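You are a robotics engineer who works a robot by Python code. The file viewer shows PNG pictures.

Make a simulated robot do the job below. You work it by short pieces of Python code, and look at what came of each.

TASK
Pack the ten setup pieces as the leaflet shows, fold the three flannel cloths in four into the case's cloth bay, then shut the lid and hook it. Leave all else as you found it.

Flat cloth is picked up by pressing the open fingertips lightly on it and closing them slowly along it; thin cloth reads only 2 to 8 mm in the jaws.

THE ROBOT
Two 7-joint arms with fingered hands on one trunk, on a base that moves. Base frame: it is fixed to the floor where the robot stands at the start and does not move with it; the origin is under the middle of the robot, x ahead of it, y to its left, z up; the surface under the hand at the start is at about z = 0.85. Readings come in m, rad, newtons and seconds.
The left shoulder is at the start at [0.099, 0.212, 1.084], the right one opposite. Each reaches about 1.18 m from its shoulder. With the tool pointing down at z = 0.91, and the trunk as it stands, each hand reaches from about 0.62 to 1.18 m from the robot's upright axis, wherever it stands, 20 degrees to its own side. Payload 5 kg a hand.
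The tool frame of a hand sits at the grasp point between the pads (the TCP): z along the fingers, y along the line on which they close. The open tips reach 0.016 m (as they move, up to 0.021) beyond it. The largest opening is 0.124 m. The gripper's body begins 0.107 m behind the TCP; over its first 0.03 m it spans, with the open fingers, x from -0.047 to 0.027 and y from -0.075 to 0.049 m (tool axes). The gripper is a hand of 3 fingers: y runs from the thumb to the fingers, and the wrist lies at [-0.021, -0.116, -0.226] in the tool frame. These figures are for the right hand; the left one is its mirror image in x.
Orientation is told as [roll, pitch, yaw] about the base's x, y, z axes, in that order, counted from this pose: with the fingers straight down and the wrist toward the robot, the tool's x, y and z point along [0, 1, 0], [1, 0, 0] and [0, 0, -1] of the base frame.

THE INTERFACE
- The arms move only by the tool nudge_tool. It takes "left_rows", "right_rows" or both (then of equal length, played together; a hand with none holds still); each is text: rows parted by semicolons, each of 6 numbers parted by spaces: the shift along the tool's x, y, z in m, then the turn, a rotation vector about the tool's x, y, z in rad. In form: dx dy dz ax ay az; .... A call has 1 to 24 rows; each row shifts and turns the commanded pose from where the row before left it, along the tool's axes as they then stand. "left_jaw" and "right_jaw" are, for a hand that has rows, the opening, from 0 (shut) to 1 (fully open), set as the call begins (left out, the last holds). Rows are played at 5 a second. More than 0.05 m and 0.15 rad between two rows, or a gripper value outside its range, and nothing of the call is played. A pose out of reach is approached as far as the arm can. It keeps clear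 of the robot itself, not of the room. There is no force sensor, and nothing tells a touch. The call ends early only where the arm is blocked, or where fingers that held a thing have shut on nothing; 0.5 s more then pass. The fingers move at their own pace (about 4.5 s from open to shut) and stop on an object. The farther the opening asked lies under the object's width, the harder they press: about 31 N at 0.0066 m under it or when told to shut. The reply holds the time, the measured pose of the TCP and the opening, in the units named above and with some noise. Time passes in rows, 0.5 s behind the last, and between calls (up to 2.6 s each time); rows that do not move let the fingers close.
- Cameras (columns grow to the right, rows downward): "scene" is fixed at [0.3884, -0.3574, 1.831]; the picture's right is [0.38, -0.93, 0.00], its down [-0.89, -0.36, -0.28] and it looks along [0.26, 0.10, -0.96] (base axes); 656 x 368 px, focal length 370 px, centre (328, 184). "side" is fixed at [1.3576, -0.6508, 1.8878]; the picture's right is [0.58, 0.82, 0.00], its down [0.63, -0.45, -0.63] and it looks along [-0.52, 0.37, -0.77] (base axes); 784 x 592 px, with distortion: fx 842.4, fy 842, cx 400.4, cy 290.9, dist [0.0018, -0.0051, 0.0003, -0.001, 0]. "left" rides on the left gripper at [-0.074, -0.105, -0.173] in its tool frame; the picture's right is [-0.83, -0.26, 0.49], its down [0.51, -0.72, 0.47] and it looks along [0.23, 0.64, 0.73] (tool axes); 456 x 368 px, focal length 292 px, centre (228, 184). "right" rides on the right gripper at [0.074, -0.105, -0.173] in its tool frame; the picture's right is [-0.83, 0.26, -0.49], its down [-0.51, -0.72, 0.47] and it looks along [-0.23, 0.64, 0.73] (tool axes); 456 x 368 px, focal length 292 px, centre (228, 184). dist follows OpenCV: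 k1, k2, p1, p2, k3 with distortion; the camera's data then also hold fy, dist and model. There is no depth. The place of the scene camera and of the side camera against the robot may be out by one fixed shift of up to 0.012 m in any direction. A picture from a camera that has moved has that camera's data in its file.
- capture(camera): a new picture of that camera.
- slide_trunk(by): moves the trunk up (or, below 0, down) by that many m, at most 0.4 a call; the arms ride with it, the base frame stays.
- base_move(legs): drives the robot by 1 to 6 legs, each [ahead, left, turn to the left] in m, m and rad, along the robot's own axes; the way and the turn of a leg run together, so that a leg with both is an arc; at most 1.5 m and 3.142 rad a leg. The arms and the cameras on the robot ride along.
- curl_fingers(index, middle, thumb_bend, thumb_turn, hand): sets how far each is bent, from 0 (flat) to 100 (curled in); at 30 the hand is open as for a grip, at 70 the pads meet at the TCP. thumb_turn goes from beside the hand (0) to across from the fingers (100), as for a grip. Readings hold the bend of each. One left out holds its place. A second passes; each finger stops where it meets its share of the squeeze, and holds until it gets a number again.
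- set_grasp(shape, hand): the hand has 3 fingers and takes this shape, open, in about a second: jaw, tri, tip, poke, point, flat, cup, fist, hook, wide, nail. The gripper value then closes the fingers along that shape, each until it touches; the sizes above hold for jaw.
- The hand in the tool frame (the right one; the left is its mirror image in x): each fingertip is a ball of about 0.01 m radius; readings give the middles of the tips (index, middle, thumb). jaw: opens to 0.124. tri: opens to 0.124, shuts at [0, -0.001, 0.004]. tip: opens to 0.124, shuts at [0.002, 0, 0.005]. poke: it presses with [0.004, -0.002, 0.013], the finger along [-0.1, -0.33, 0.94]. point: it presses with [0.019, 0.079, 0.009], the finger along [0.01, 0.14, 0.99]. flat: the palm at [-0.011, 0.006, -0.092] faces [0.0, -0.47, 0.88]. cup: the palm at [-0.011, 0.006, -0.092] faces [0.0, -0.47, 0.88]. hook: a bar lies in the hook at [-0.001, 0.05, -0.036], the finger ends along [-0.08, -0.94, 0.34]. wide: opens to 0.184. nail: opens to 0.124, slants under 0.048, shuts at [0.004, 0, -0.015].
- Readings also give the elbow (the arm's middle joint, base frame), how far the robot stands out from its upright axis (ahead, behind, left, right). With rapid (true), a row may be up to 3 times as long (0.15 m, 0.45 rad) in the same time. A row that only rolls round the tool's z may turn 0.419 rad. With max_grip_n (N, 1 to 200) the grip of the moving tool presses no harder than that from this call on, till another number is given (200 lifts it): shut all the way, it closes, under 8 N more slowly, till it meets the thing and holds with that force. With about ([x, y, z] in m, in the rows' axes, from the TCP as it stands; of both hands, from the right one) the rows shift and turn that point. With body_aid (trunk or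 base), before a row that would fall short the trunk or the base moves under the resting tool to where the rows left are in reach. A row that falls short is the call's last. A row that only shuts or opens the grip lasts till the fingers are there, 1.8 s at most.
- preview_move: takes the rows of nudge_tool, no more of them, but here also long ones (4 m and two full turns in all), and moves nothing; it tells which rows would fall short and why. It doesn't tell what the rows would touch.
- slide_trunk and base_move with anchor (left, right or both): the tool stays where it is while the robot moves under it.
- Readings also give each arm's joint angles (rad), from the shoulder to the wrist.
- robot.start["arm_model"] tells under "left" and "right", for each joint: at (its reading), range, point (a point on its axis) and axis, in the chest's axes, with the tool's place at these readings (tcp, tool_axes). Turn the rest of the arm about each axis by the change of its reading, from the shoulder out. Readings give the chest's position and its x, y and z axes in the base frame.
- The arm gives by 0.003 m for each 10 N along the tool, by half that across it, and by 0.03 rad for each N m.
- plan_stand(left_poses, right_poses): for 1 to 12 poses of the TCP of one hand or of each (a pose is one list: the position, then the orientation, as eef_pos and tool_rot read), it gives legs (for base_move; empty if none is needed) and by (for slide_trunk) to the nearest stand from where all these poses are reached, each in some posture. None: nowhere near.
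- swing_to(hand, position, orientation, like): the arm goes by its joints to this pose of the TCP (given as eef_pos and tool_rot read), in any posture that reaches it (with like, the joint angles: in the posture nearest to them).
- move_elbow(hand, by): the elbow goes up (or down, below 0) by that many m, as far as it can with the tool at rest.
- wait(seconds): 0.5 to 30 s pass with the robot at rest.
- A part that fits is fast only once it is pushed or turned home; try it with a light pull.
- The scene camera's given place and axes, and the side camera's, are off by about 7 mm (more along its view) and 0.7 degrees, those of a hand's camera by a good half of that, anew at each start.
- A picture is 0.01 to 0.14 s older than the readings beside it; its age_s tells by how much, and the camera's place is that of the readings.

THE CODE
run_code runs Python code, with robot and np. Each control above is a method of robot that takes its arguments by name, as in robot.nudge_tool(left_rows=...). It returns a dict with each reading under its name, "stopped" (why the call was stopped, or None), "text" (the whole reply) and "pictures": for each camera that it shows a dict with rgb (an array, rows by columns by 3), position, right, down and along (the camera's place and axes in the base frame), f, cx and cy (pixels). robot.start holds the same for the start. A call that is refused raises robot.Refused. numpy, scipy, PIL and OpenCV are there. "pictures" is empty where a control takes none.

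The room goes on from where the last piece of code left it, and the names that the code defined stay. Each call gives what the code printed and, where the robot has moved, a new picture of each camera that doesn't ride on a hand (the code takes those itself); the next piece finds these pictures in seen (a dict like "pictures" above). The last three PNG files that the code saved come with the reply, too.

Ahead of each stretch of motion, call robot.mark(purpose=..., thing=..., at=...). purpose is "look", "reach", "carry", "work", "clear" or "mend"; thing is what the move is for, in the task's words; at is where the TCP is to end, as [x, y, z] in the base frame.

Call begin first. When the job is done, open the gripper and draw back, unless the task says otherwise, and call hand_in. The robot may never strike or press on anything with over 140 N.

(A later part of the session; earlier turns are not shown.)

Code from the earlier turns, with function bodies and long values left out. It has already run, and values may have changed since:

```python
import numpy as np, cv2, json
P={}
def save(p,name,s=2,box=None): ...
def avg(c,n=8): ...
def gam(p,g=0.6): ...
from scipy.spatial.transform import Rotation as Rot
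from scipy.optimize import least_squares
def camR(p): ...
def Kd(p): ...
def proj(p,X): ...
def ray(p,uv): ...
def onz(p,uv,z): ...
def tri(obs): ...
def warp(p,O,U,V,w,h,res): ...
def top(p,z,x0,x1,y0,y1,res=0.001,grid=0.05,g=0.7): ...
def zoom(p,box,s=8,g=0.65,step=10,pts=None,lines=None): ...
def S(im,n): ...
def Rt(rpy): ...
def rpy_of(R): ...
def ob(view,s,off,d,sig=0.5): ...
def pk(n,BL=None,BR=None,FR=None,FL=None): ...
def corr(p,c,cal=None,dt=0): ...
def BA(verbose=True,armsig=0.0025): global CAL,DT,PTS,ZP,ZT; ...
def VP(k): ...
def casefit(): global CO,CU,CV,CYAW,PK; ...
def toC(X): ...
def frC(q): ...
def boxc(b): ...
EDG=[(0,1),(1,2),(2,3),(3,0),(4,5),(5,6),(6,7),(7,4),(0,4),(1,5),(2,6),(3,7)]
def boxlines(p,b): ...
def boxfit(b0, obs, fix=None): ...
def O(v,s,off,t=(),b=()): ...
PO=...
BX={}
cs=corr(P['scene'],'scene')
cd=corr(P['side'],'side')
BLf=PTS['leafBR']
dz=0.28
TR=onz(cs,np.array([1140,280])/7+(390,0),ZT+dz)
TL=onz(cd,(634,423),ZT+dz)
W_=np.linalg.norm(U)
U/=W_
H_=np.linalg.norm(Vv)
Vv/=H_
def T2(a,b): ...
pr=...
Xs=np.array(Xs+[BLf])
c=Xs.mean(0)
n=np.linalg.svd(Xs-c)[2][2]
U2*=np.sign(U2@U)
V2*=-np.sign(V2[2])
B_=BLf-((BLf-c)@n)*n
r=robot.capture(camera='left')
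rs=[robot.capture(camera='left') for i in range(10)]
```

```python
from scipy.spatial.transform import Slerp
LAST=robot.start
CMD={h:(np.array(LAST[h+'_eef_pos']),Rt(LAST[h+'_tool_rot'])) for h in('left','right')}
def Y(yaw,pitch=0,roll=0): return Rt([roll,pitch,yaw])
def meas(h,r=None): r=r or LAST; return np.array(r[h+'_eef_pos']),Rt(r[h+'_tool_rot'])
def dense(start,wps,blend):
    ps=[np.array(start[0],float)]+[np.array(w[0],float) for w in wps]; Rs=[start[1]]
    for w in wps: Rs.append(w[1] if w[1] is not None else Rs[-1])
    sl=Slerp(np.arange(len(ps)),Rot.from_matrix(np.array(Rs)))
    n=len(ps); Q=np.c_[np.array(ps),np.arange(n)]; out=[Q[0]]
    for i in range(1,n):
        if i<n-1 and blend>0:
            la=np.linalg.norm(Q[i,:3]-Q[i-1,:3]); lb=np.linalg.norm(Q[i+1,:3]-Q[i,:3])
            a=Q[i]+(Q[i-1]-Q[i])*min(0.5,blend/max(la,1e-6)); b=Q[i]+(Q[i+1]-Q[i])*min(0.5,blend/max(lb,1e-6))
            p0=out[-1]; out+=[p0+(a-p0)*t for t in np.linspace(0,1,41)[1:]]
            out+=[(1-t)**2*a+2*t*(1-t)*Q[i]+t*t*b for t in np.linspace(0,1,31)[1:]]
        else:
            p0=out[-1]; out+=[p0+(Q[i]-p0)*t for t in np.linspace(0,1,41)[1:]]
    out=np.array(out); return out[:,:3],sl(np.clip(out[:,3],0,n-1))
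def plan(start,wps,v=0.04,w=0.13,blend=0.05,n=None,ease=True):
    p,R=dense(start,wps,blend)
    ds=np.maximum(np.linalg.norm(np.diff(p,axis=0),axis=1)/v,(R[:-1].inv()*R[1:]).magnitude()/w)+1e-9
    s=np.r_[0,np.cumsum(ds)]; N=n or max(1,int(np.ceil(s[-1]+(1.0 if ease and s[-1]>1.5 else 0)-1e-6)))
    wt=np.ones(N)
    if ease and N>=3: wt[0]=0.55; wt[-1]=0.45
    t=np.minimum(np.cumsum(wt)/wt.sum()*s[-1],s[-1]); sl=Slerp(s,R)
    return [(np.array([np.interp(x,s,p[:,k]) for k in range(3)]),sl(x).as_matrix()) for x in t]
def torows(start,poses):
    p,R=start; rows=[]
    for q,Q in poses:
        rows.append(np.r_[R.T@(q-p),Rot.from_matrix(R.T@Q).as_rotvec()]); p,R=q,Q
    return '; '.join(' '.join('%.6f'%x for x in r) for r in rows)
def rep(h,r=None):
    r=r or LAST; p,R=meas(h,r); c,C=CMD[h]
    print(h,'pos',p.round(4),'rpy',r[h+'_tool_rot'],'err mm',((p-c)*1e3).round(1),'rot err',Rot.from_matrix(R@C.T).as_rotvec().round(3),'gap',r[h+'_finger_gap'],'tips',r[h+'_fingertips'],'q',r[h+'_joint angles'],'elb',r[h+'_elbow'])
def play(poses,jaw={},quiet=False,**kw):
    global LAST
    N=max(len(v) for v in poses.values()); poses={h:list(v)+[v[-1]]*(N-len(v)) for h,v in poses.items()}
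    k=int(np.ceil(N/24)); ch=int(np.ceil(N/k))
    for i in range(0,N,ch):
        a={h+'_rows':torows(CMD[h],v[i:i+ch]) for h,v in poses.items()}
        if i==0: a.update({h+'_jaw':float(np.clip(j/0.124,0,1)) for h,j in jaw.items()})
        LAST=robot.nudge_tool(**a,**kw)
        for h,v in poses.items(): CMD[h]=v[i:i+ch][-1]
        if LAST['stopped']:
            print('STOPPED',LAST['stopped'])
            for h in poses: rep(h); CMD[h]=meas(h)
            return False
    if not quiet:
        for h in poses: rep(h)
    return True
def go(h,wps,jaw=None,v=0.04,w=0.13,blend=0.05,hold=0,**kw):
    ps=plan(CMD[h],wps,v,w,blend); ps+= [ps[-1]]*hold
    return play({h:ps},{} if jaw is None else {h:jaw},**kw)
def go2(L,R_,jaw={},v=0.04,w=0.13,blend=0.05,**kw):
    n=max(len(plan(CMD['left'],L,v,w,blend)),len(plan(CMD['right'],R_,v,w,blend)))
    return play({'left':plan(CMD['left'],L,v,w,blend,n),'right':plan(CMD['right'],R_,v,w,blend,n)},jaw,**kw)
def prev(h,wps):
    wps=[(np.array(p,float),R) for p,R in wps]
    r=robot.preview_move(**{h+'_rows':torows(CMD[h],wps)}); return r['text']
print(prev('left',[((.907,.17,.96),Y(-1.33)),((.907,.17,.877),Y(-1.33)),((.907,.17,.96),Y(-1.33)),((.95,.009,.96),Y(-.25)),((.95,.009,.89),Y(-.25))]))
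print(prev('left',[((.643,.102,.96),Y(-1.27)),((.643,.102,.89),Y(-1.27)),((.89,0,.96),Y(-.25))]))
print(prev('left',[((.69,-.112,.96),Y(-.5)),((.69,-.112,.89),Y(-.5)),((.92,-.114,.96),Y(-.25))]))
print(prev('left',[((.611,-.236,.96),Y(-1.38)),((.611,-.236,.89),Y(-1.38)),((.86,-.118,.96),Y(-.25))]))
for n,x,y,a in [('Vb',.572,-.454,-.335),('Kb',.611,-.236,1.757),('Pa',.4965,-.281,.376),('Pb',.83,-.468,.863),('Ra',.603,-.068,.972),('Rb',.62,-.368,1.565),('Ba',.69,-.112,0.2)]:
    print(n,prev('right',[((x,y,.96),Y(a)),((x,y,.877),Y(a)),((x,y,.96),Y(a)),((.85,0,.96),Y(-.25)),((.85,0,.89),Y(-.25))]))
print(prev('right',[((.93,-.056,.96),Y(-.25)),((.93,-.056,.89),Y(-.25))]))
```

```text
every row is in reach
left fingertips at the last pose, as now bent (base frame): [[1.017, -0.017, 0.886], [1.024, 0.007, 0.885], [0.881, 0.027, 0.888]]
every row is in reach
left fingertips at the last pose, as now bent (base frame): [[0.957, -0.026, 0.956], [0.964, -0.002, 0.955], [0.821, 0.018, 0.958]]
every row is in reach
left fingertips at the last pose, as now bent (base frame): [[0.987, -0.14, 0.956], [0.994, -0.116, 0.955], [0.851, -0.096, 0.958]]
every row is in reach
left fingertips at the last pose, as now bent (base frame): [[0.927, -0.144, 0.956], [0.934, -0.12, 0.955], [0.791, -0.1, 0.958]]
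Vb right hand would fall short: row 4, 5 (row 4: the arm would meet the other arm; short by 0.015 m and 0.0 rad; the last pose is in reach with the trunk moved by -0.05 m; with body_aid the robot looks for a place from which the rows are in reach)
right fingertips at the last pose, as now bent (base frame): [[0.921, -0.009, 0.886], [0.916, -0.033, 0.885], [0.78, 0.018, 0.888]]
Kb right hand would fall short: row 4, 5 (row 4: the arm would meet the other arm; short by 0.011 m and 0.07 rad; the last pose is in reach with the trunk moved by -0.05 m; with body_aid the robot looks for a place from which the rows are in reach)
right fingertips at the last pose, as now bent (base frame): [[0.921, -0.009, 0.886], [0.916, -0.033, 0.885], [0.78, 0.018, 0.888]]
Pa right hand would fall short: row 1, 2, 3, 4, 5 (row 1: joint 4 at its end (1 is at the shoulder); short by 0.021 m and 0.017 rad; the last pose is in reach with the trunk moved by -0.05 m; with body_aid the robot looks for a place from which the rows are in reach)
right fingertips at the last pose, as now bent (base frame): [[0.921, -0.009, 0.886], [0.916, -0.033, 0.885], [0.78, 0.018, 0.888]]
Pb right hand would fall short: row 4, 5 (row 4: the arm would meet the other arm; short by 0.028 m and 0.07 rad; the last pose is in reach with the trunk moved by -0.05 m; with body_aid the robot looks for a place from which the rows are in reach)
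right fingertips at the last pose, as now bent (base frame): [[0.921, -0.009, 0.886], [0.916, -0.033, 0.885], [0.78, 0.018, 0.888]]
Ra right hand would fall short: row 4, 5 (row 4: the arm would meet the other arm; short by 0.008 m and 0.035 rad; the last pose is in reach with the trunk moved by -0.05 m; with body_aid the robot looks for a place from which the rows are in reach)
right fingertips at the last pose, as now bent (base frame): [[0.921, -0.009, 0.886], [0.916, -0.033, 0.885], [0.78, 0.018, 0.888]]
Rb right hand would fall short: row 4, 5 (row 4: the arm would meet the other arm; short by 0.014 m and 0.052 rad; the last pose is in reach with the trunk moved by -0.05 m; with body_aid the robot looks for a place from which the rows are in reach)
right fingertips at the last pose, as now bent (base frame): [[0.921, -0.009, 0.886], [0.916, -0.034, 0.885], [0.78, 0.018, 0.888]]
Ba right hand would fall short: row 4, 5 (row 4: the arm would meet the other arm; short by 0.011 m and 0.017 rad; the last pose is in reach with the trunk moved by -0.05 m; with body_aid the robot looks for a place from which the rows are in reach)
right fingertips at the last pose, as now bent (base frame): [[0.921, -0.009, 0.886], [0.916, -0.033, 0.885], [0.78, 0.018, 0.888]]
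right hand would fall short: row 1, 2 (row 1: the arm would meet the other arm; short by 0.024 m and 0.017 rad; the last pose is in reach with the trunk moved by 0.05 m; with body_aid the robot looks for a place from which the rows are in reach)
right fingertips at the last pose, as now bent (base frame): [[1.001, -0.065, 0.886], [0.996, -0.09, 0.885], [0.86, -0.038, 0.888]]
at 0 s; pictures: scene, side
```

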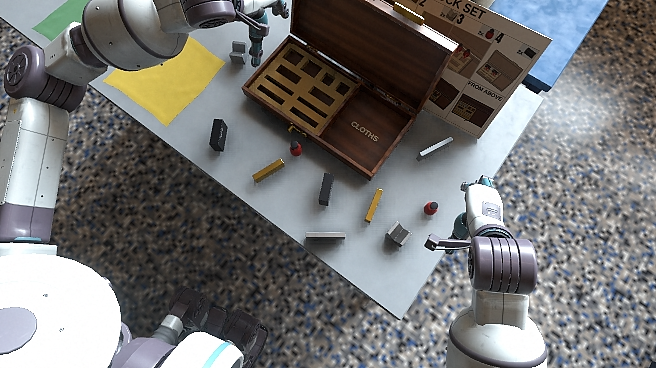

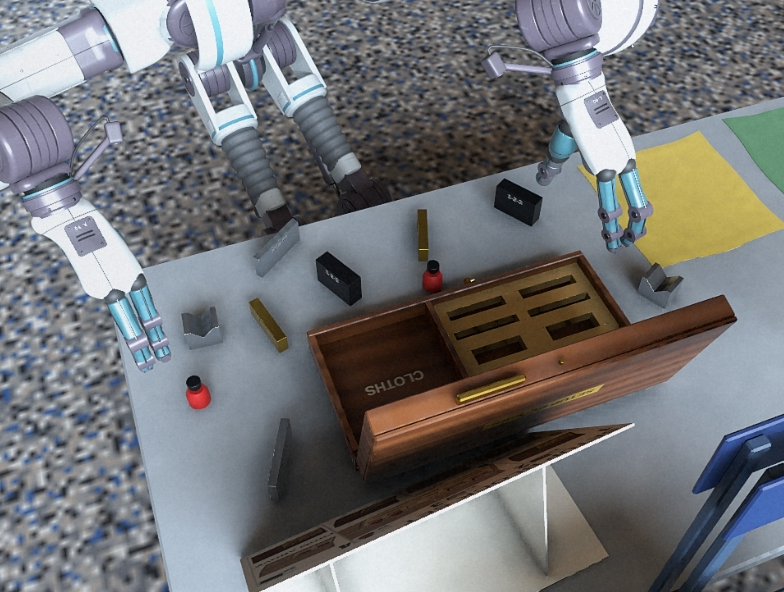

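```python
def gpose(c,yaw,z,dx=0.0,dy=0.0):
    R=Y(yaw); return np.array([c[0],c[1],z])-R[:,0]*dx-R[:,1]*dy,R
def snap(h,name=None,n=6):
    p=avg(h,n); t,R=meas(h)
    m=np.array([-0.074 if h=='left' else 0.074,-0.105,-0.173])
    p['told']=p['position'].copy()
    V=dict(p=p,cam=h,tcp=t,R=R,tips=np.array(LAST[h+'_fingertips']))
    if name: SN[name]=V
    return V
SN={}
yaw=BX['Va'][2]-np.pi/2
p,R=gpose(BX['Va'],yaw,0.925,0.005)
robot.mark(purpose='reach',thing='left V-block',at=[float(p[0]),float(p[1]),0.878])
go('left',[(p+[0,0,0.05],R),(p,R)],jaw=0.066)
V=snap('left','Va0'); c=corr(V['p'],'left')
print(V['p']['position'],V['tcp']+V['R']@[-0.074,-0.105,-0.173])
S(zoom(c,(0,0,456,368),3,lines=boxlines(c,BX['Va']),step=20),'a.png')
```

```text
left pos [0.902  0.1682 0.9251] rpy [0.004, 0.0, -1.334] err mm [-0.2 -0.4  0.1] rot err [ 0.001 -0.004 -0.002] gap 0.0657 tips [[-0.0085, 0.0435, 0.0051], [0.0148, 0.0426, 0.0051], [-0.0005, -0.0437, 0.003]] q [1.984, 0.59, -0.993, 1.194, 1.684, -1.461, -0.791] elb [0.5081, 0.4531, 1.0139]
[0.8047 0.2536 1.0978] [0.80476099 0.2527481  1.09780262]
at 3 s; pictures: scene, side, a.png
```

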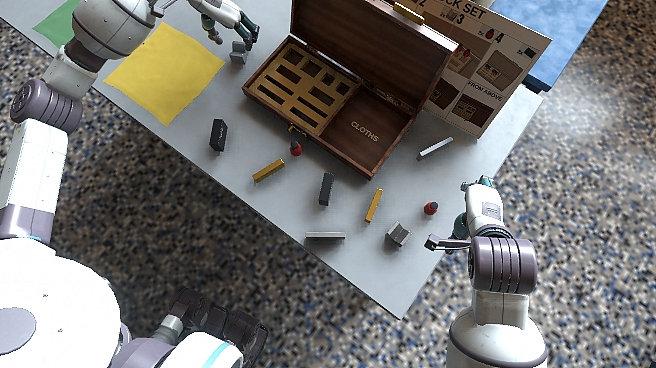

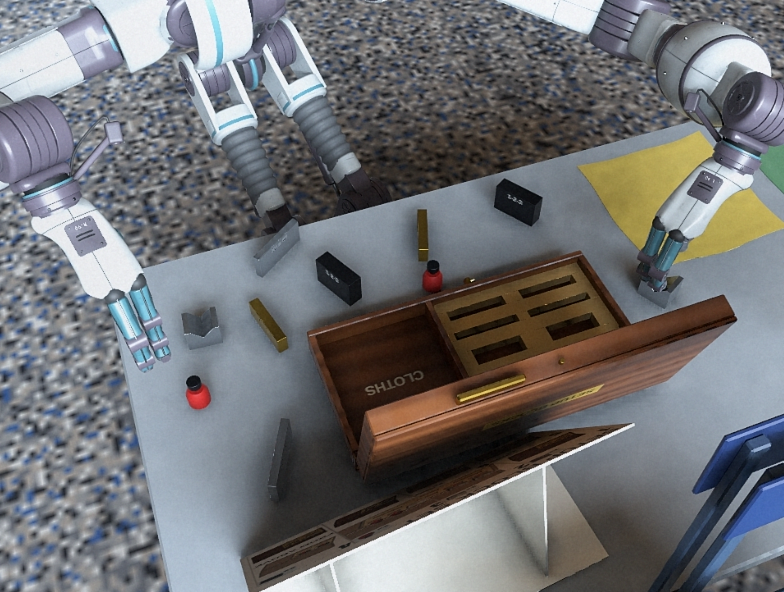

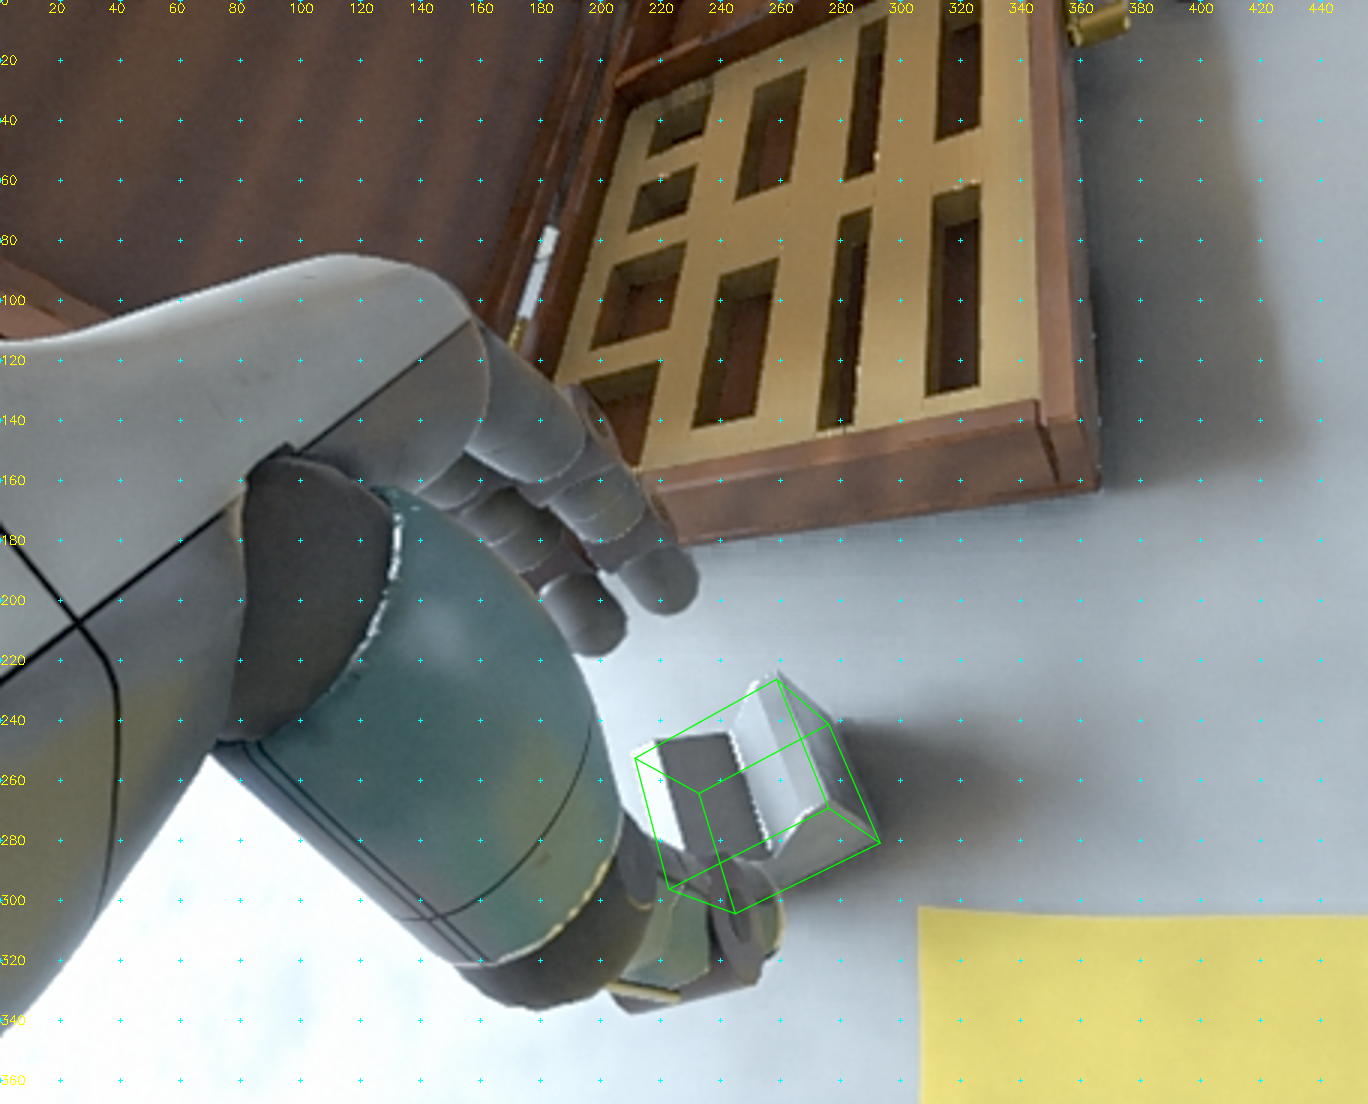

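```python
from scipy.ndimage import map_coordinates
PM={'V1':(.0631,.1756,.0403,.051),'V2':(.0631,.1082,.0403,.051),'B1':(.0631,.0482,.0328,.0329),'B2':(.0631,-.0043,.0328,.0329),'K1':(.0089,.1506,.0265,.0775),'K2':(.0089,.0301,.0265,.0775),'P1':(-.0352,.1506,.0129,.1015),'P2':(-.0352,.0301,.0129,.1015),'R1':(-.0735,.1506,.0171,.0916),'R2':(-.0735,.0301,.0171,.0916)}
def pkc(n):
    u,v,a,b=PM[n]; return np.array([frC([u+i*a/2,v+j*b/2,ZP]) for i,j in((1,1),(1,-1),(-1,-1),(-1,1))])
def pklines(c,ns=None):
    L=[]
    for n in ns or PM:
        X=pkc(n)
        if ((X-c['position'])@c['along']).min()<0.02: continue
        q=proj(c,X); L+=[(q[i],q[(i+1)%4]) for i in range(4)]
    return L
def samp(img,uv): return np.stack([map_coordinates(img[...,k],[uv[...,1]-0.5,uv[...,0]-0.5],order=1,mode='nearest') for k in range(3)],-1)
def tanlike(c):
    s=c.sum(-1)+1e-6; r,g,b=c[...,0]/s,c[...,1]/s,c[...,2]/s
    return (s>110)&(b<0.24)&(g>0.305)&(g<0.39)&(r>0.41)&(r<0.58)
def pkedges(c,rng,ns=None):
    img=c['rgb'].astype(float); H,W=img.shape[:2]; out=[]
    ts=np.arange(-rng-2.5,rng+2.51,0.25)
    for n in ns or PM:
        X=pkc(n); cen=X.mean(0)
        for i in range(4):
            A,B=X[i],X[(i+1)%4]; qa,qb=proj(c,[A,B]); Lp=np.linalg.norm(qb-qa)
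            if Lp<6 or Lp>600: continue
            t=(qb-qa)/Lp; nn=np.array([-t[1],t[0]])
            if nn@(proj(c,cen)[0]-qa)>0: nn=-nn
            for f in np.linspace(2.5/Lp,1-2.5/Lp,max(2,int(Lp/2.5))):
                Xm=A+(B-A)*f; q=proj(c,Xm)[0]
                if not(4<q[0]<W-4 and 4<q[1]<H-4): continue
                pr=np.mean([samp(img,q+d*t+ts[:,None]*nn) for d in(-1,0,1)],0); g=pr[:,0]+pr[:,1]
                dg=np.r_[np.zeros(3),g[6:]-g[:-6],np.zeros(3)]
                ok=np.zeros(len(ts),bool); ok[10:-10]=tanlike(pr[20:])&(g[2:-18]<0.8*g[20:])
                if not ok.any(): continue
                k=np.argmax(dg*ok)
                if not ok[k] or dg[k]<15 or dg[k]<dg[k-1] or dg[k]<dg[k+1]: continue
                d=0.5*(dg[k-1]-dg[k+1])/(dg[k-1]-2*dg[k]+dg[k+1]-1e-9)
                out.append((Xm,q+(ts[k]+0.25*d)*nn,nn,n,i))
    return out
def movecam(c,x,piv):
    Rm=Rot.from_rotvec(x[3:6]).as_matrix(); q=dict(c); q['position']=piv+Rm@(c['position']-piv)+x[:3]
    q['right'],q['down'],q['along']=camR(c)@Rm.T; return q
def camfit(c,piv,ns=None,rngs=(5,2.5,1.5),ps=0.003,rs=0.005,verbose=True):
    x=np.zeros(7)
    for rng in rngs:
        E=pkedges(movecam(c,x,piv),rng,ns); X=np.array([e[0] for e in E]); q=np.array([e[1] for e in E]); nn=np.array([e[2] for e in E])
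        def f(x): return np.r_[(((proj(movecam(c,x,piv),X)-q)*nn).sum(1)+x[6])/0.4,x[:3]/ps,x[3:6]/rs,x[6]/0.3]
        s=least_squares(f,x,loss='cauchy',f_scale=1.0 if rng<3 else 3,x_scale=[.001]*3+[.003]*3+[.3]); x=s.x
    r=s.fun[:len(E)]*0.4; cov=np.linalg.inv(s.jac.T@s.jac)
    if verbose: print('camfit n',len(E),'inl',(abs(r)<0.6).sum(),'med',np.median(abs(r)).round(2),'shift mm',(x[:3]*1e3).round(2),'rot',x[3:6].round(4),'bias',x[6].round(2),'sd',(np.sqrt(np.diag(cov))[:6]*1e3).round(2))
    return movecam(c,x,piv),x,E
c2,x,E=camfit(c,V['tcp'])
S(zoom(c2,(170,0,380,180),6,lines=pklines(c2),pts=[e[1] for e in E],step=0),'a.png')
S(zoom(c2,(180,170,320,320),8,lines=boxlines(c2,BX['Va'])),'b.png')
```

```text
camfit n 438 inl 437 med 0.09 shift mm [ 0.97  0.32 -1.49] rot [ 0.0018 -0.0028  0.0006] bias 0.12 sd [0.16 0.23 0.34 0.96 1.23 0.63]
at 3 s; pictures: a.png, b.png
```

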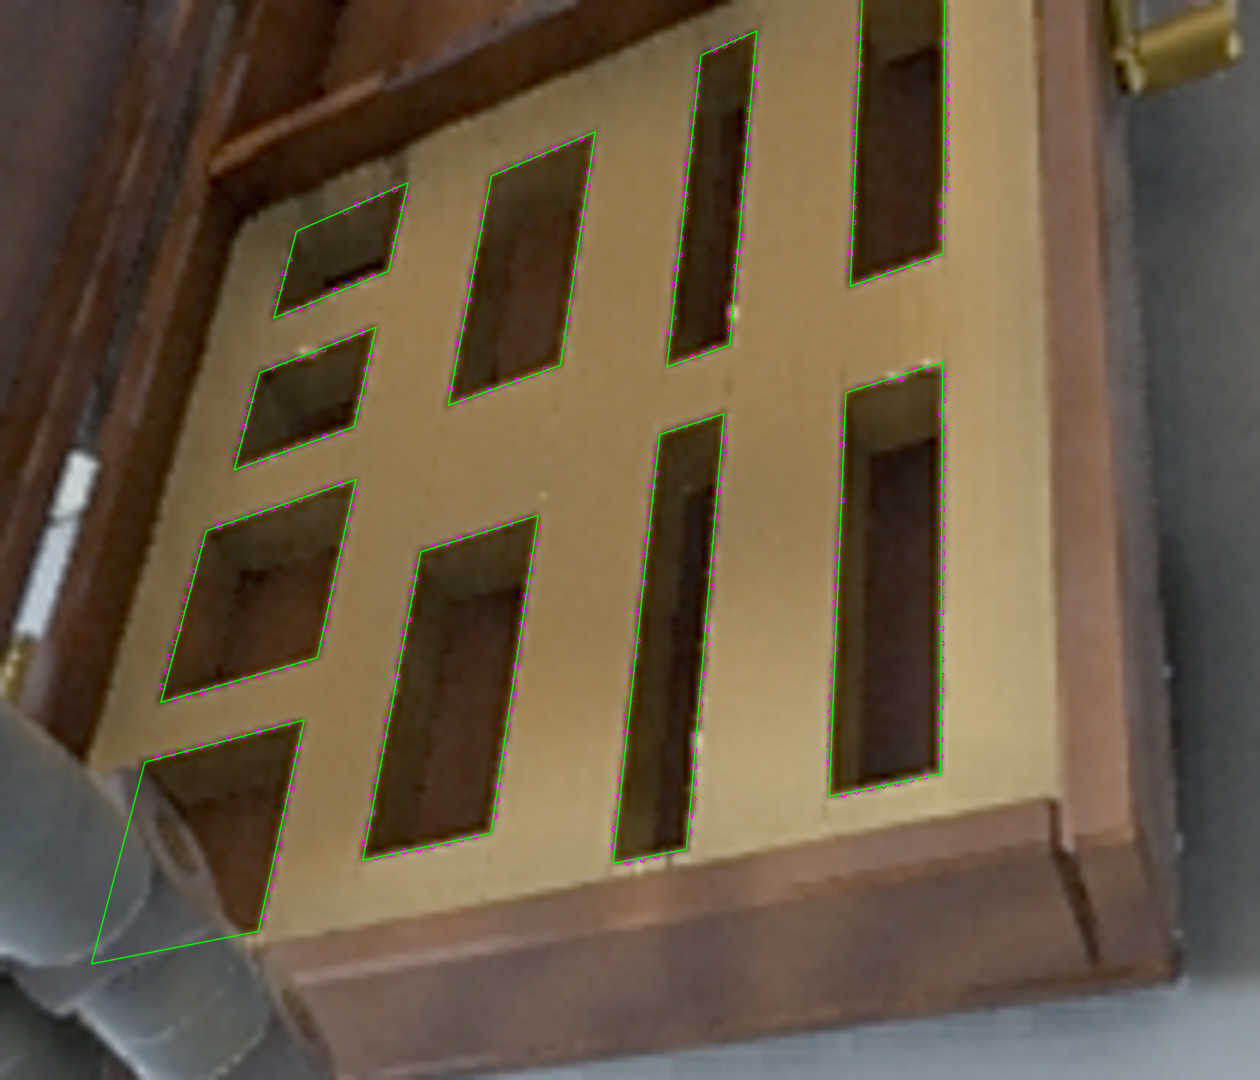

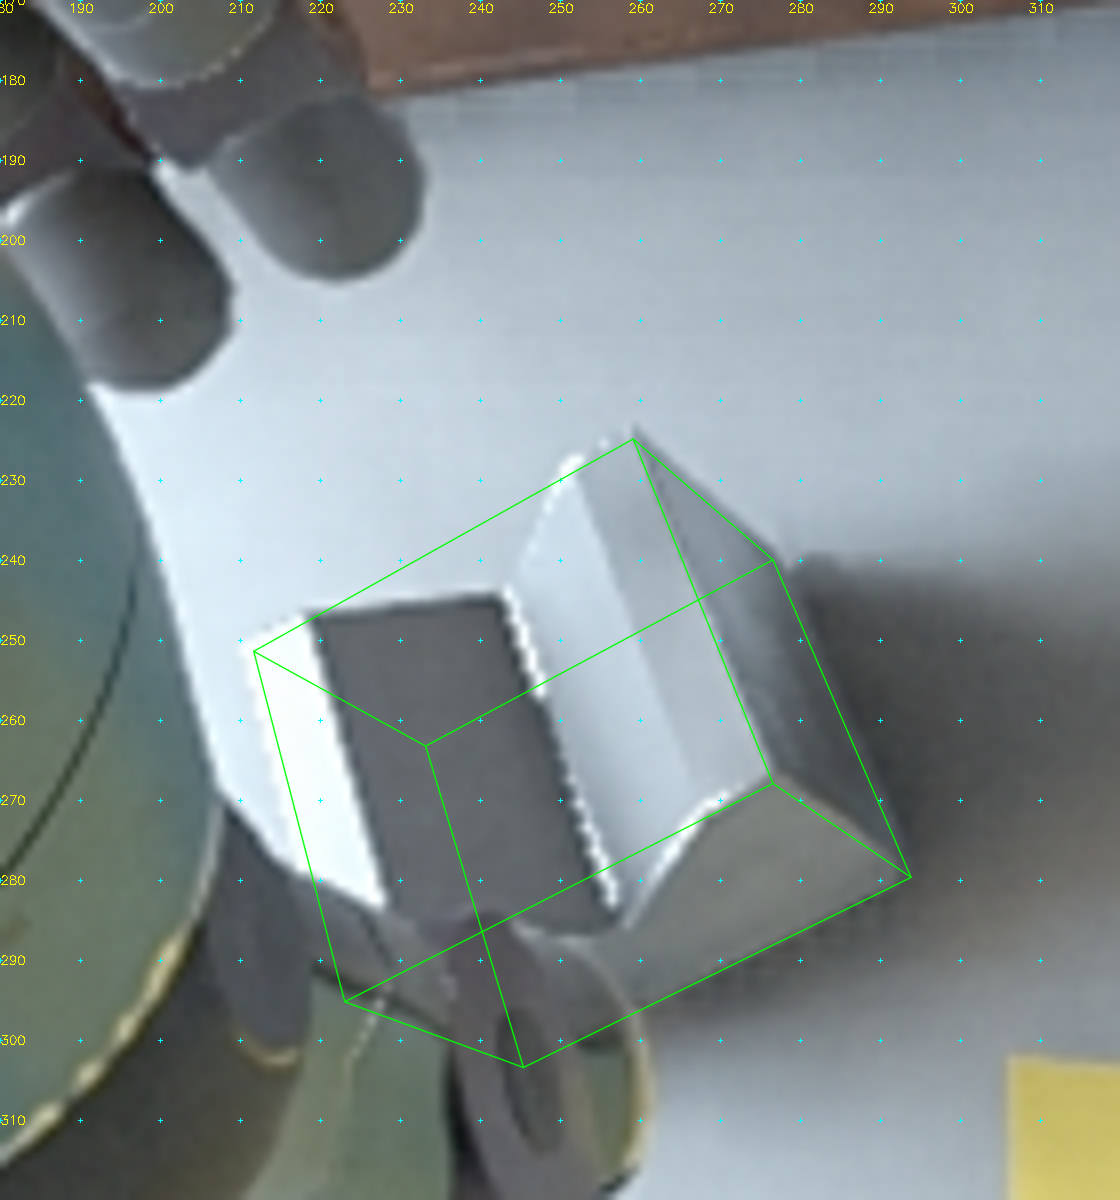

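```python
print(proj(c,V['tcp']+V['tips']@V['R'].T))
PO['Va']+=O(c2,8,(180,170),[(634,428),(770,771),(243,640)],[(779,560),(914,877)])*2
BX['Va'],e=boxfit(BX['Va'],PO['Va']); print(BX['Va'].round(4),e)
sh=x[:3]
p,R=gpose(BX['Va'],BX['Va'][2]-np.pi/2,ZT+0.024+0.0045,0.005); p=p-sh
print(p)
go('left',[(p,R)],v=0.02)
play({'left':[CMD['left']]*2},{'left':0.0})
V=snap('left','Va1'); c=corr(V['p'],'left'); c2,x,E=camfit(c,V['tcp'])
S(zoom(c2,(150,150,340,320),7,lines=boxlines(c2,BX['Va'])),'a.png')
```

```text
[[220.31892262 192.75535888]
 [197.37723176 207.5867327 ]
 [242.05178573 301.89441982]]
[0.9071 0.1693 0.2283 0.0493 0.0393 0.0398] 0.42885846233120245
[0.9012178  0.16784246 0.87702526]
left pos [0.9019 0.1672 0.8768] rpy [0.002, 0.002, -1.34] err mm [ 0.7 -0.6 -0.2] rot err [ 0.002 -0.001  0.002] gap 0.0657 tips [[-0.0085, 0.0435, 0.0051], [0.0148, 0.0426, 0.0051], [-0.0005, -0.0437, 0.003]] q [1.922, 0.59, -0.99, 1.201, 1.662, -1.422, -0.822] elb [0.503, 0.4531, 0.9889]
left pos [0.9013 0.1679 0.8766] rpy [0.002, 0.002, -1.34] err mm [ 0.1  0.1 -0.4] rot err [ 0.002 -0.001  0.002] gap 0.0336 tips [[-0.0086, 0.0276, 0.0055], [0.0162, 0.0273, 0.0041], [-0.0001, -0.0273, 0.003]] q [1.92, 0.592, -0.99, 1.203, 1.662, -1.422, -0.822] elb [0.5021, 0.4542, 0.9881]
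camfit n 388 inl 384 med 0.09 shift mm [ 1.3   0.22 -1.42] rot [ 0.0018 -0.0062  0.0002] bias 0.13 sd [0.15 0.27 0.27 0.83 1.09 0.83]
at 6 s; pictures: scene, side, a.png
```

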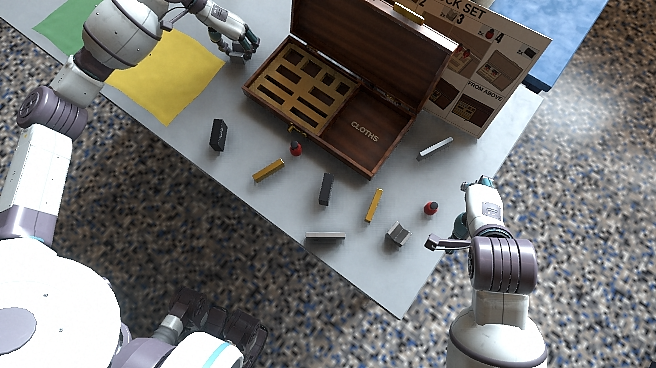

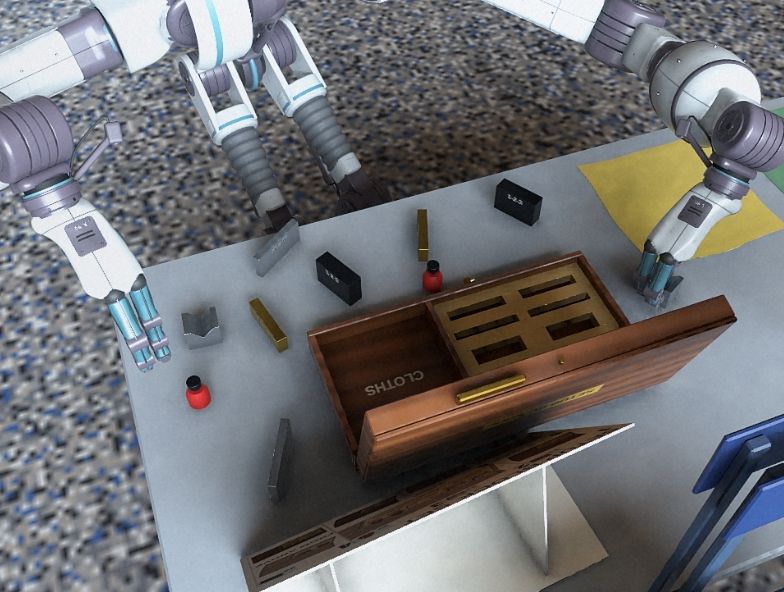

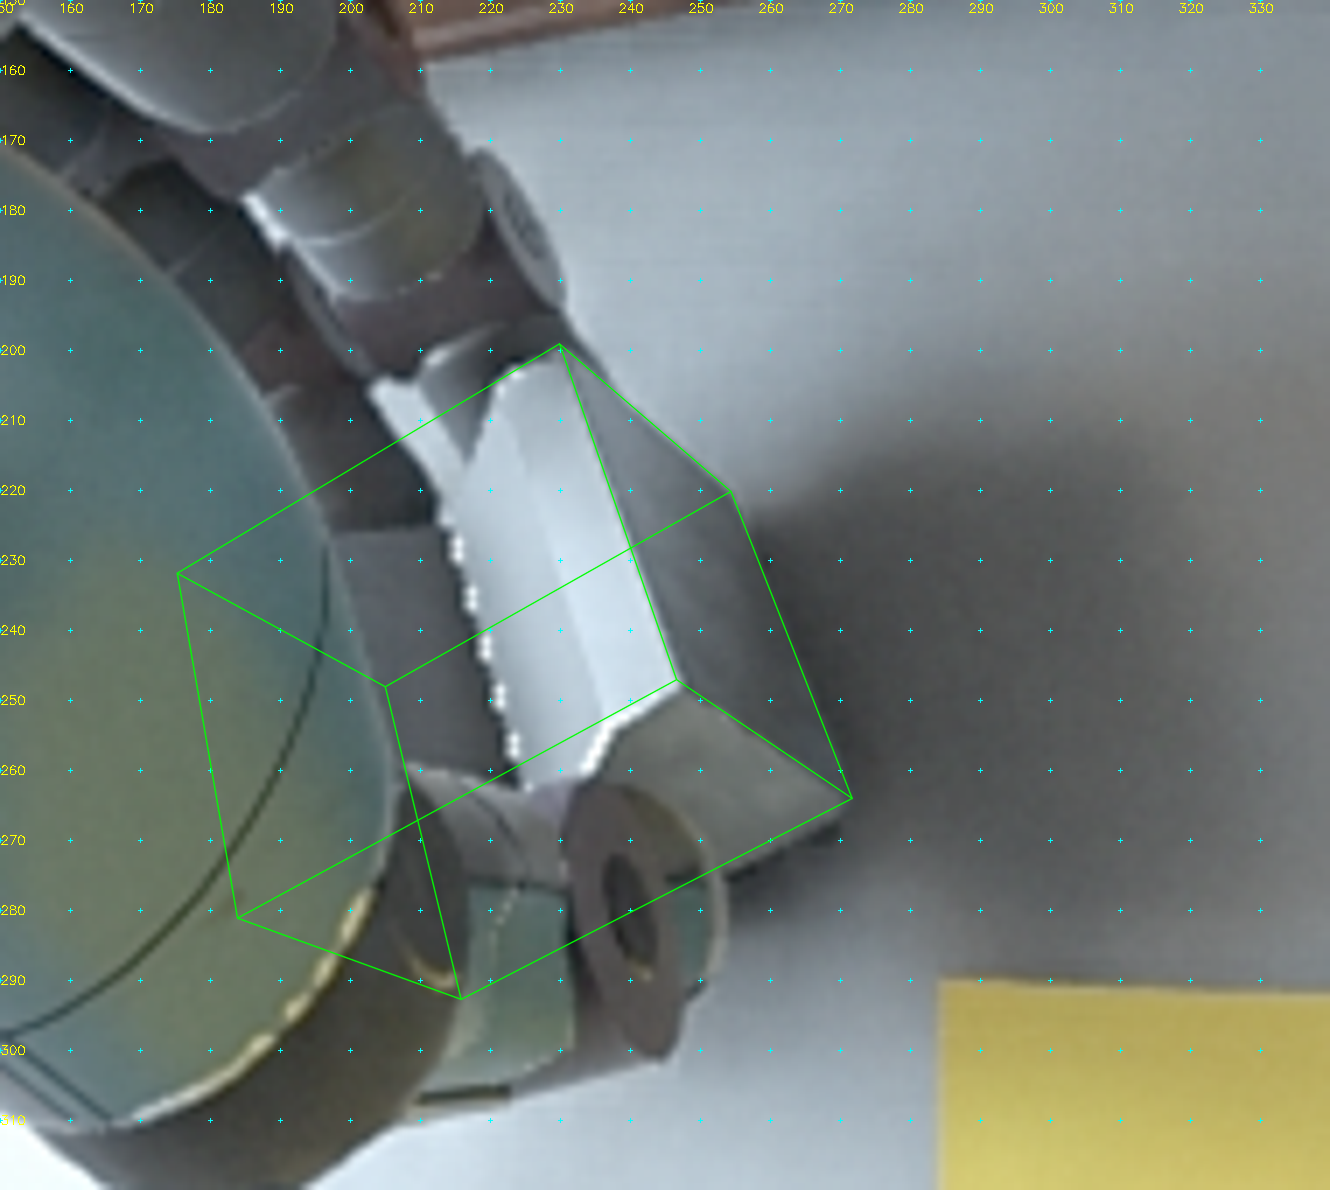

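```python
def Rz(a): return Rot.from_rotvec([0,0,a]).as_matrix()
def truetool(V,x): return V['tcp']+x[:3],Rot.from_rotvec(x[3:6]).as_matrix()@V['R']
def ocorners(o):
    p,R,(L,W,H)=o
    return p+np.array([[i*L/2,j*W/2,k*H] for k in(0,1) for i,j in((1,1),(1,-1),(-1,-1),(-1,1))])@R.T
def olines(c,o,ed=EDG): q=proj(c,ocorners(o)); return [(q[i],q[j]) for i,j in ed]
def box2o(b): return (np.array([b[0],b[1],ZT]),Rz(b[2]),tuple(b[3:6]))
def o2tool(o,T): return (T[1].T@(o[0]-T[0]),T[1].T@o[1],o[2])
def o2world(o,T): return (T[0]+T[1]@o[0],T[1]@o[1],o[2])
def moveo(o,x): return (o[0]+x[:3],Rot.from_rotvec(x[3:6]).as_matrix()@o[1],o[2])
def ofit(o,cor=(),edg=(),ps=(0.002,0.002,0.0005),rs=(0.01,0.01,0.03),verbose=True):
    # cor: (cam,uv,'t'/'b'); edg: (cam,uv,(i,j))
    ids=[]
    for p,uv,tb in cor:
        dd=np.linalg.norm(proj(p,ocorners(o))-uv,axis=1); dd[(slice(0,4) if tb=='t' else slice(4,8))]=1e9; ids.append(dd.argmin())
    def f(x):
        C=ocorners(moveo(o,x)); r=[proj(p,C[i])[0]-uv for (p,uv,tb),i in zip(cor,ids)]
        for p,uv,(i,j) in edg:
            a,b=proj(p,C[[i,j]]); t=(b-a)/np.linalg.norm(b-a); r.append([t[0]*(uv-a)[1]-t[1]*(uv-a)[0]])
        return np.r_[np.concatenate(r)/0.4,x[:3]/np.array(ps),x[3:]/np.array(rs)]
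    s=least_squares(f,np.zeros(6),x_scale=0.002,loss='soft_l1')
    if verbose: print('ofit d mm',(s.x[:3]*1e3).round(2),'rot',s.x[3:].round(4),'res px',(s.fun[:-6]*0.4).round(1) if len(s.fun)<26 else np.median(abs(s.fun[:-6]*0.4)).round(2))
    return moveo(o,s.x)
def target(pk,o,dz):
    # upright pose in pocket pk, long axis along the case's v, nearest to yaw given by o
    u,v=PM[pk][:2]; return frC([u,v,ZP+dz])
def toolfor(oh,pk,dz,x=np.zeros(6)):
    best=None
    for k in range(4):
        if oh[2][0]!=oh[2][1] and k%2==0: continue
        Ro=Rz(CYAW+k*np.pi/2); R=Ro@oh[1].T; d=Rot.from_matrix(R@Y(CYAW).T).magnitude()
        if best is None or d<best[0]: best=(d,R)
    R=best[1]; p=target(pk,None,dz)-R@oh[0]
    return p-x[:3],Rot.from_rotvec(-x[3:6]).as_matrix()@R
o=ofit(box2o(BX['Va']),O(c2,7,(150,150),[(561,348),(682,686)],[(853,812)]),[(c2,np.array([728,873])/7+150,(2,3))][:0],ps=(.002,.002,.0002),rs=(.002,.002,.03))
OH=o2tool(o,truetool(V,x)); print(OH)
p,R=toolfor(OH,'V1',0.006,x); print(p,rpy_of(R))
robot.mark(purpose='carry',thing='left V-block',at=[float(p[0]),float(p[1]),float(p[2]-0.016)])
p0,R0_=CMD['left']
go('left',[(np.r_[p0[:2],0.965],R0_),(np.r_[p[:2],0.965],R),(p,R)],v=0.03,blend=0.03)
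def hover(h,name,pk,OH,ns=None,s=8,half=75):
    V=snap(h,name); c=corr(V['p'],h); c2,x,E=camfit(c,V['tcp'],ns)
    o=o2world(OH,truetool(V,x)); q=proj(c2,o[0]+[0,0,0.015])[0]
    box=(int(q[0]-half),int(q[1]-half),int(q[0]+half),int(q[1]+half)); print('box',box)
    S(zoom(c2,box,s),'a.png'); S(zoom(c2,box,s,lines=olines(c2,o)+pklines(c2,[pk]),step=0),'b.png')
    off(o,pk); return V,c2,x,o,box
def off(o,pk):
    d=toC(o[0])-[PM[pk][0],PM[pk][1],ZP]; a=np.arctan2(o[1][1,0],o[1][0,0])-CYAW; a=(a+np.pi/4)%(np.pi/2)-np.pi/4
    print('offset from pocket (u,v,z) mm',(d*1e3).round(2),'yaw deg',np.degrees(a).round(2),'tilt (u,v) deg',np.degrees([o[1][:,2]@CU,o[1][:,2]@CV]).round(2))
V,c2,x,o,box=hover('left','Va2','V1',OH)
```

```text
ofit d mm [-0.22  0.8   0.01] rot [ 0.0003 -0.0004 -0.001 ] res px [ 0.1  0.2 -0.4  0.2  0.3 -1. ]
(array([ 0.00433434, -0.00088908,  0.02817548]), array([[ 0.99996131,  0.00366027,  0.00799831],
       [ 0.00367747, -0.99999095, -0.00213792],
       [ 0.00799041,  0.00216726, -0.99996573]]), (np.float64(0.0492859479337709), np.float64(0.03929538141956498), np.float64(0.039823200263462866)))
[0.94857952 0.00428473 0.9101461 ] [ 0.0047662   0.00774274 -0.24587622]
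left pos [0.9497 0.0041 0.9102] rpy [0.007, 0.009, -0.241] err mm [ 1.1 -0.2  0.1] rot err [0.002 0.001 0.005] gap 0.0321 tips [[-0.0086, 0.0276, 0.0055], [0.0162, 0.0273, 0.0041], [-0.0001, -0.0273, 0.003]] q [2.063, 0.4, -1.222, 1.353, 0.981, -1.321, 0.661] elb [0.5511, 0.3662, 1.032]
camfit n 426 inl 406 med 0.13 shift mm [ 0.74 -0.35 -1.74] rot [ 0.0026  0.0046 -0.0006] bias 0.6 sd [0.09 0.05 0.15 1.25 2.65 0.48]
box (153, 175, 303, 325)
offset from pocket (u,v,z) mm [ 0.37 -0.59  5.75] yaw deg 0.24 tilt (u,v) deg [ 0.68 -0.02]
at 10 s; pictures: scene, side, a.png, b.png
```

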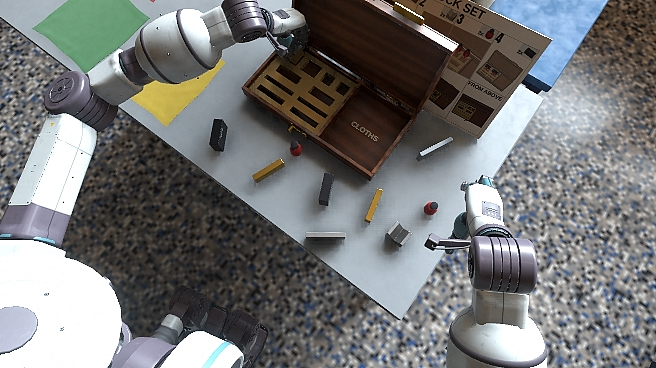

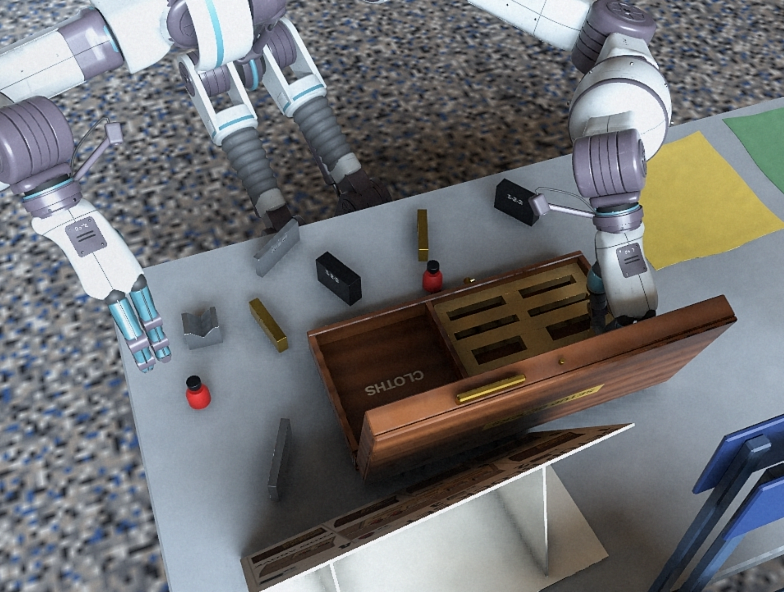

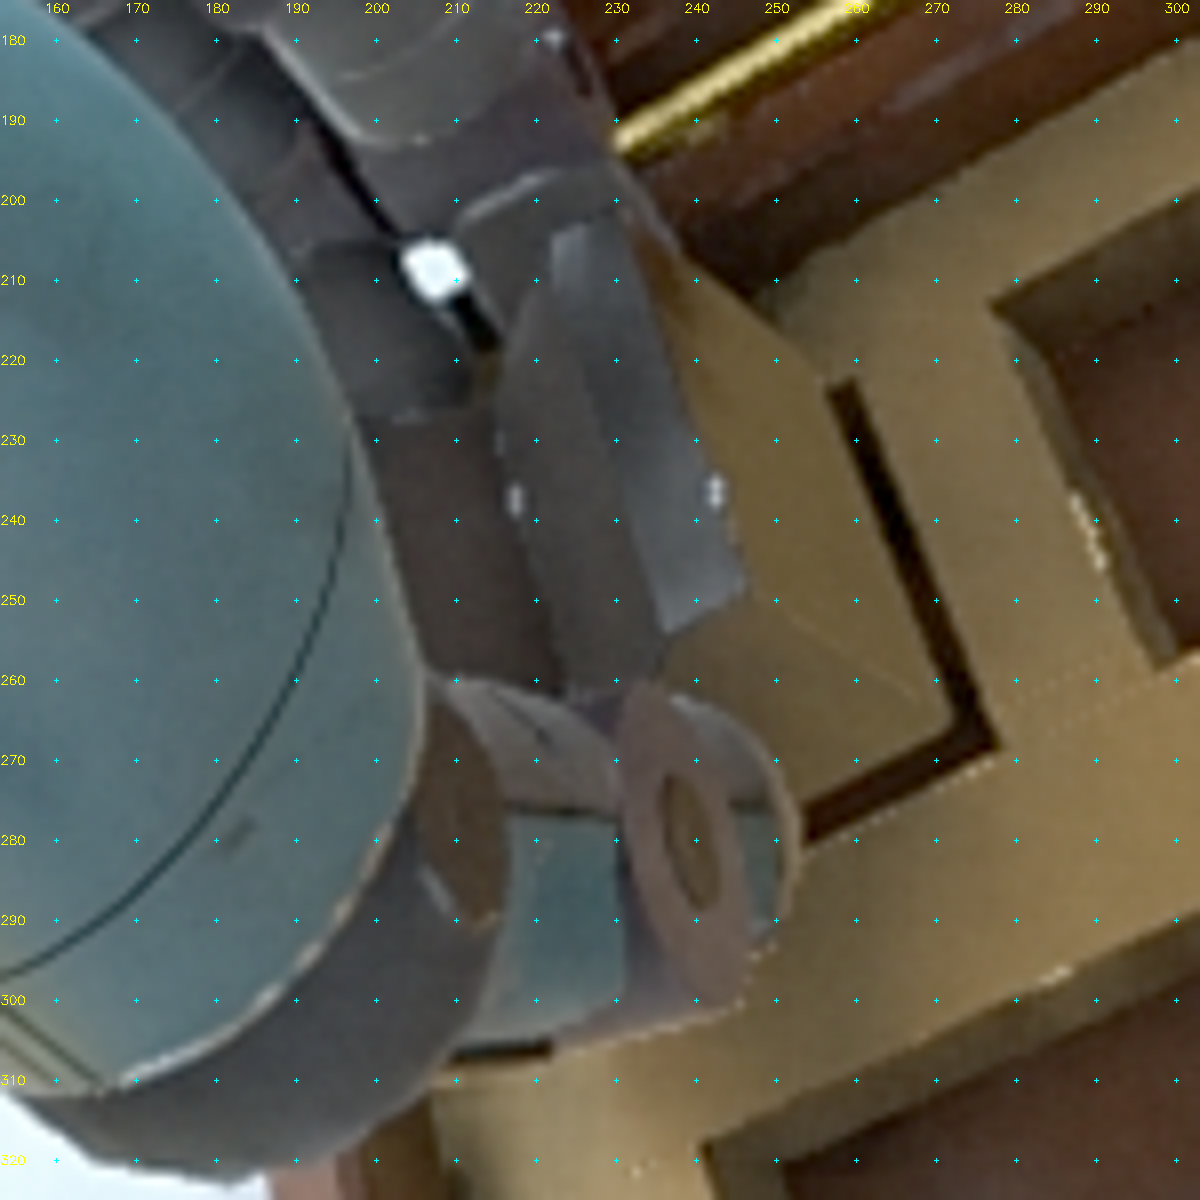

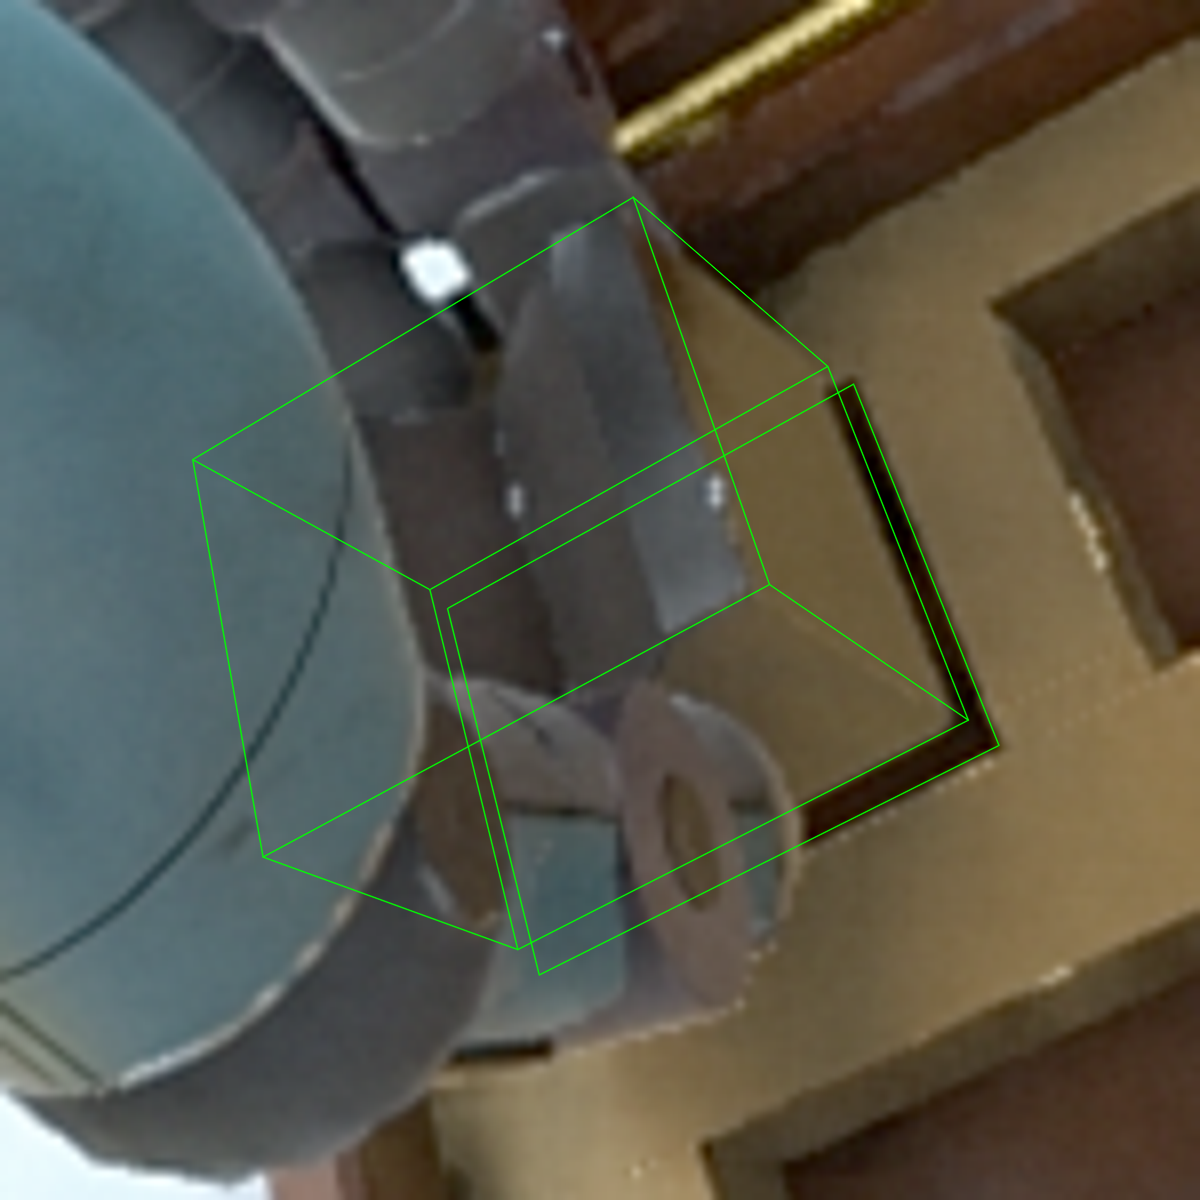

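```python
def camT(c): return (c['position'],camR(c).T)
def nearedge(c,o,uv,cand):
    q=proj(c,ocorners(o)); best=None
    for i,j in cand:
        a,b=q[i],q[j]; t=np.clip((uv-a)@(b-a)/((b-a)@(b-a)),0,1); d=np.linalg.norm(a+t*(b-a)-uv)
        if best is None or d<best[0]: best=(d,(i,j))
    return best[1]
def EE(c,o,s,off,b=(),t=(),v=()):
    out=[]
    for L,cand in((b,EDG[:4]),(t,EDG[4:8]),(v,EDG[8:])):
        for u in L: uv=np.array(u)/s+off; out.append((c,uv,nearedge(c,o,uv,cand)))
    return out
# pose relative to the camera at the grasp
Vg=SN['Va1']; cg,xg,_=camfit(corr(Vg['p'],'left'),Vg['tcp'])
og=ofit(box2o(BX['Va']),O(cg,7,(150,150),[(561,348),(682,686)],[(853,812)]),ps=(.002,.002,.0002),rs=(.002,.002,.03))
OC=o2tool(og,camT(cg)); o=o2world(OC,camT(c2)); off(o,'V1')
o=ofit(o,O(c2,8,box[:2],[(625,215),(746,596)],[(954,726)]),EE(c2,o,8,box[:2],b=[(829,393),(890,560),(805,808),(880,768)])); off(o,'V1')
print(np.array([[np.linalg.norm(proj(c2,ocorners(o))[i]-proj(c2,pkc('V1'))[j]) for j in range(4)] for i in range(4)]).min(1))
S(zoom(c2,(210,190,300,300),12,lines=olines(c2,o)+pklines(c2,['V1']),step=0),'b.png')
```

```text
camfit n 388 inl 384 med 0.09 shift mm [ 1.3   0.22 -1.42] rot [ 0.0018 -0.0062  0.0002] bias 0.13 sd [0.15 0.27 0.27 0.83 1.09 0.83]
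ofit d mm [-0.22  0.8   0.01] rot [ 0.0003 -0.0004 -0.001 ] res px [ 0.1  0.2 -0.4  0.2  0.3 -1. ]
offset from pocket (u,v,z) mm [0.89 0.74 5.84] yaw deg 0.29 tilt (u,v) deg [ 0.66 -0.02]
ofit d mm [-0.63  0.08 -0.24] rot [-0.0055  0.0071 -0.0154] res px [-0.3 -1.1  0.4  0.1  0.   0.7 -0.1  0.  -0.3  0. ]
offset from pocket (u,v,z) mm [0.26 0.66 5.6 ] yaw deg -0.59 tilt (u,v) deg [0.98 0.37]
[4.99744463 3.50625104 4.1784405  5.76800887]
at 10 s; pictures: b.png
```

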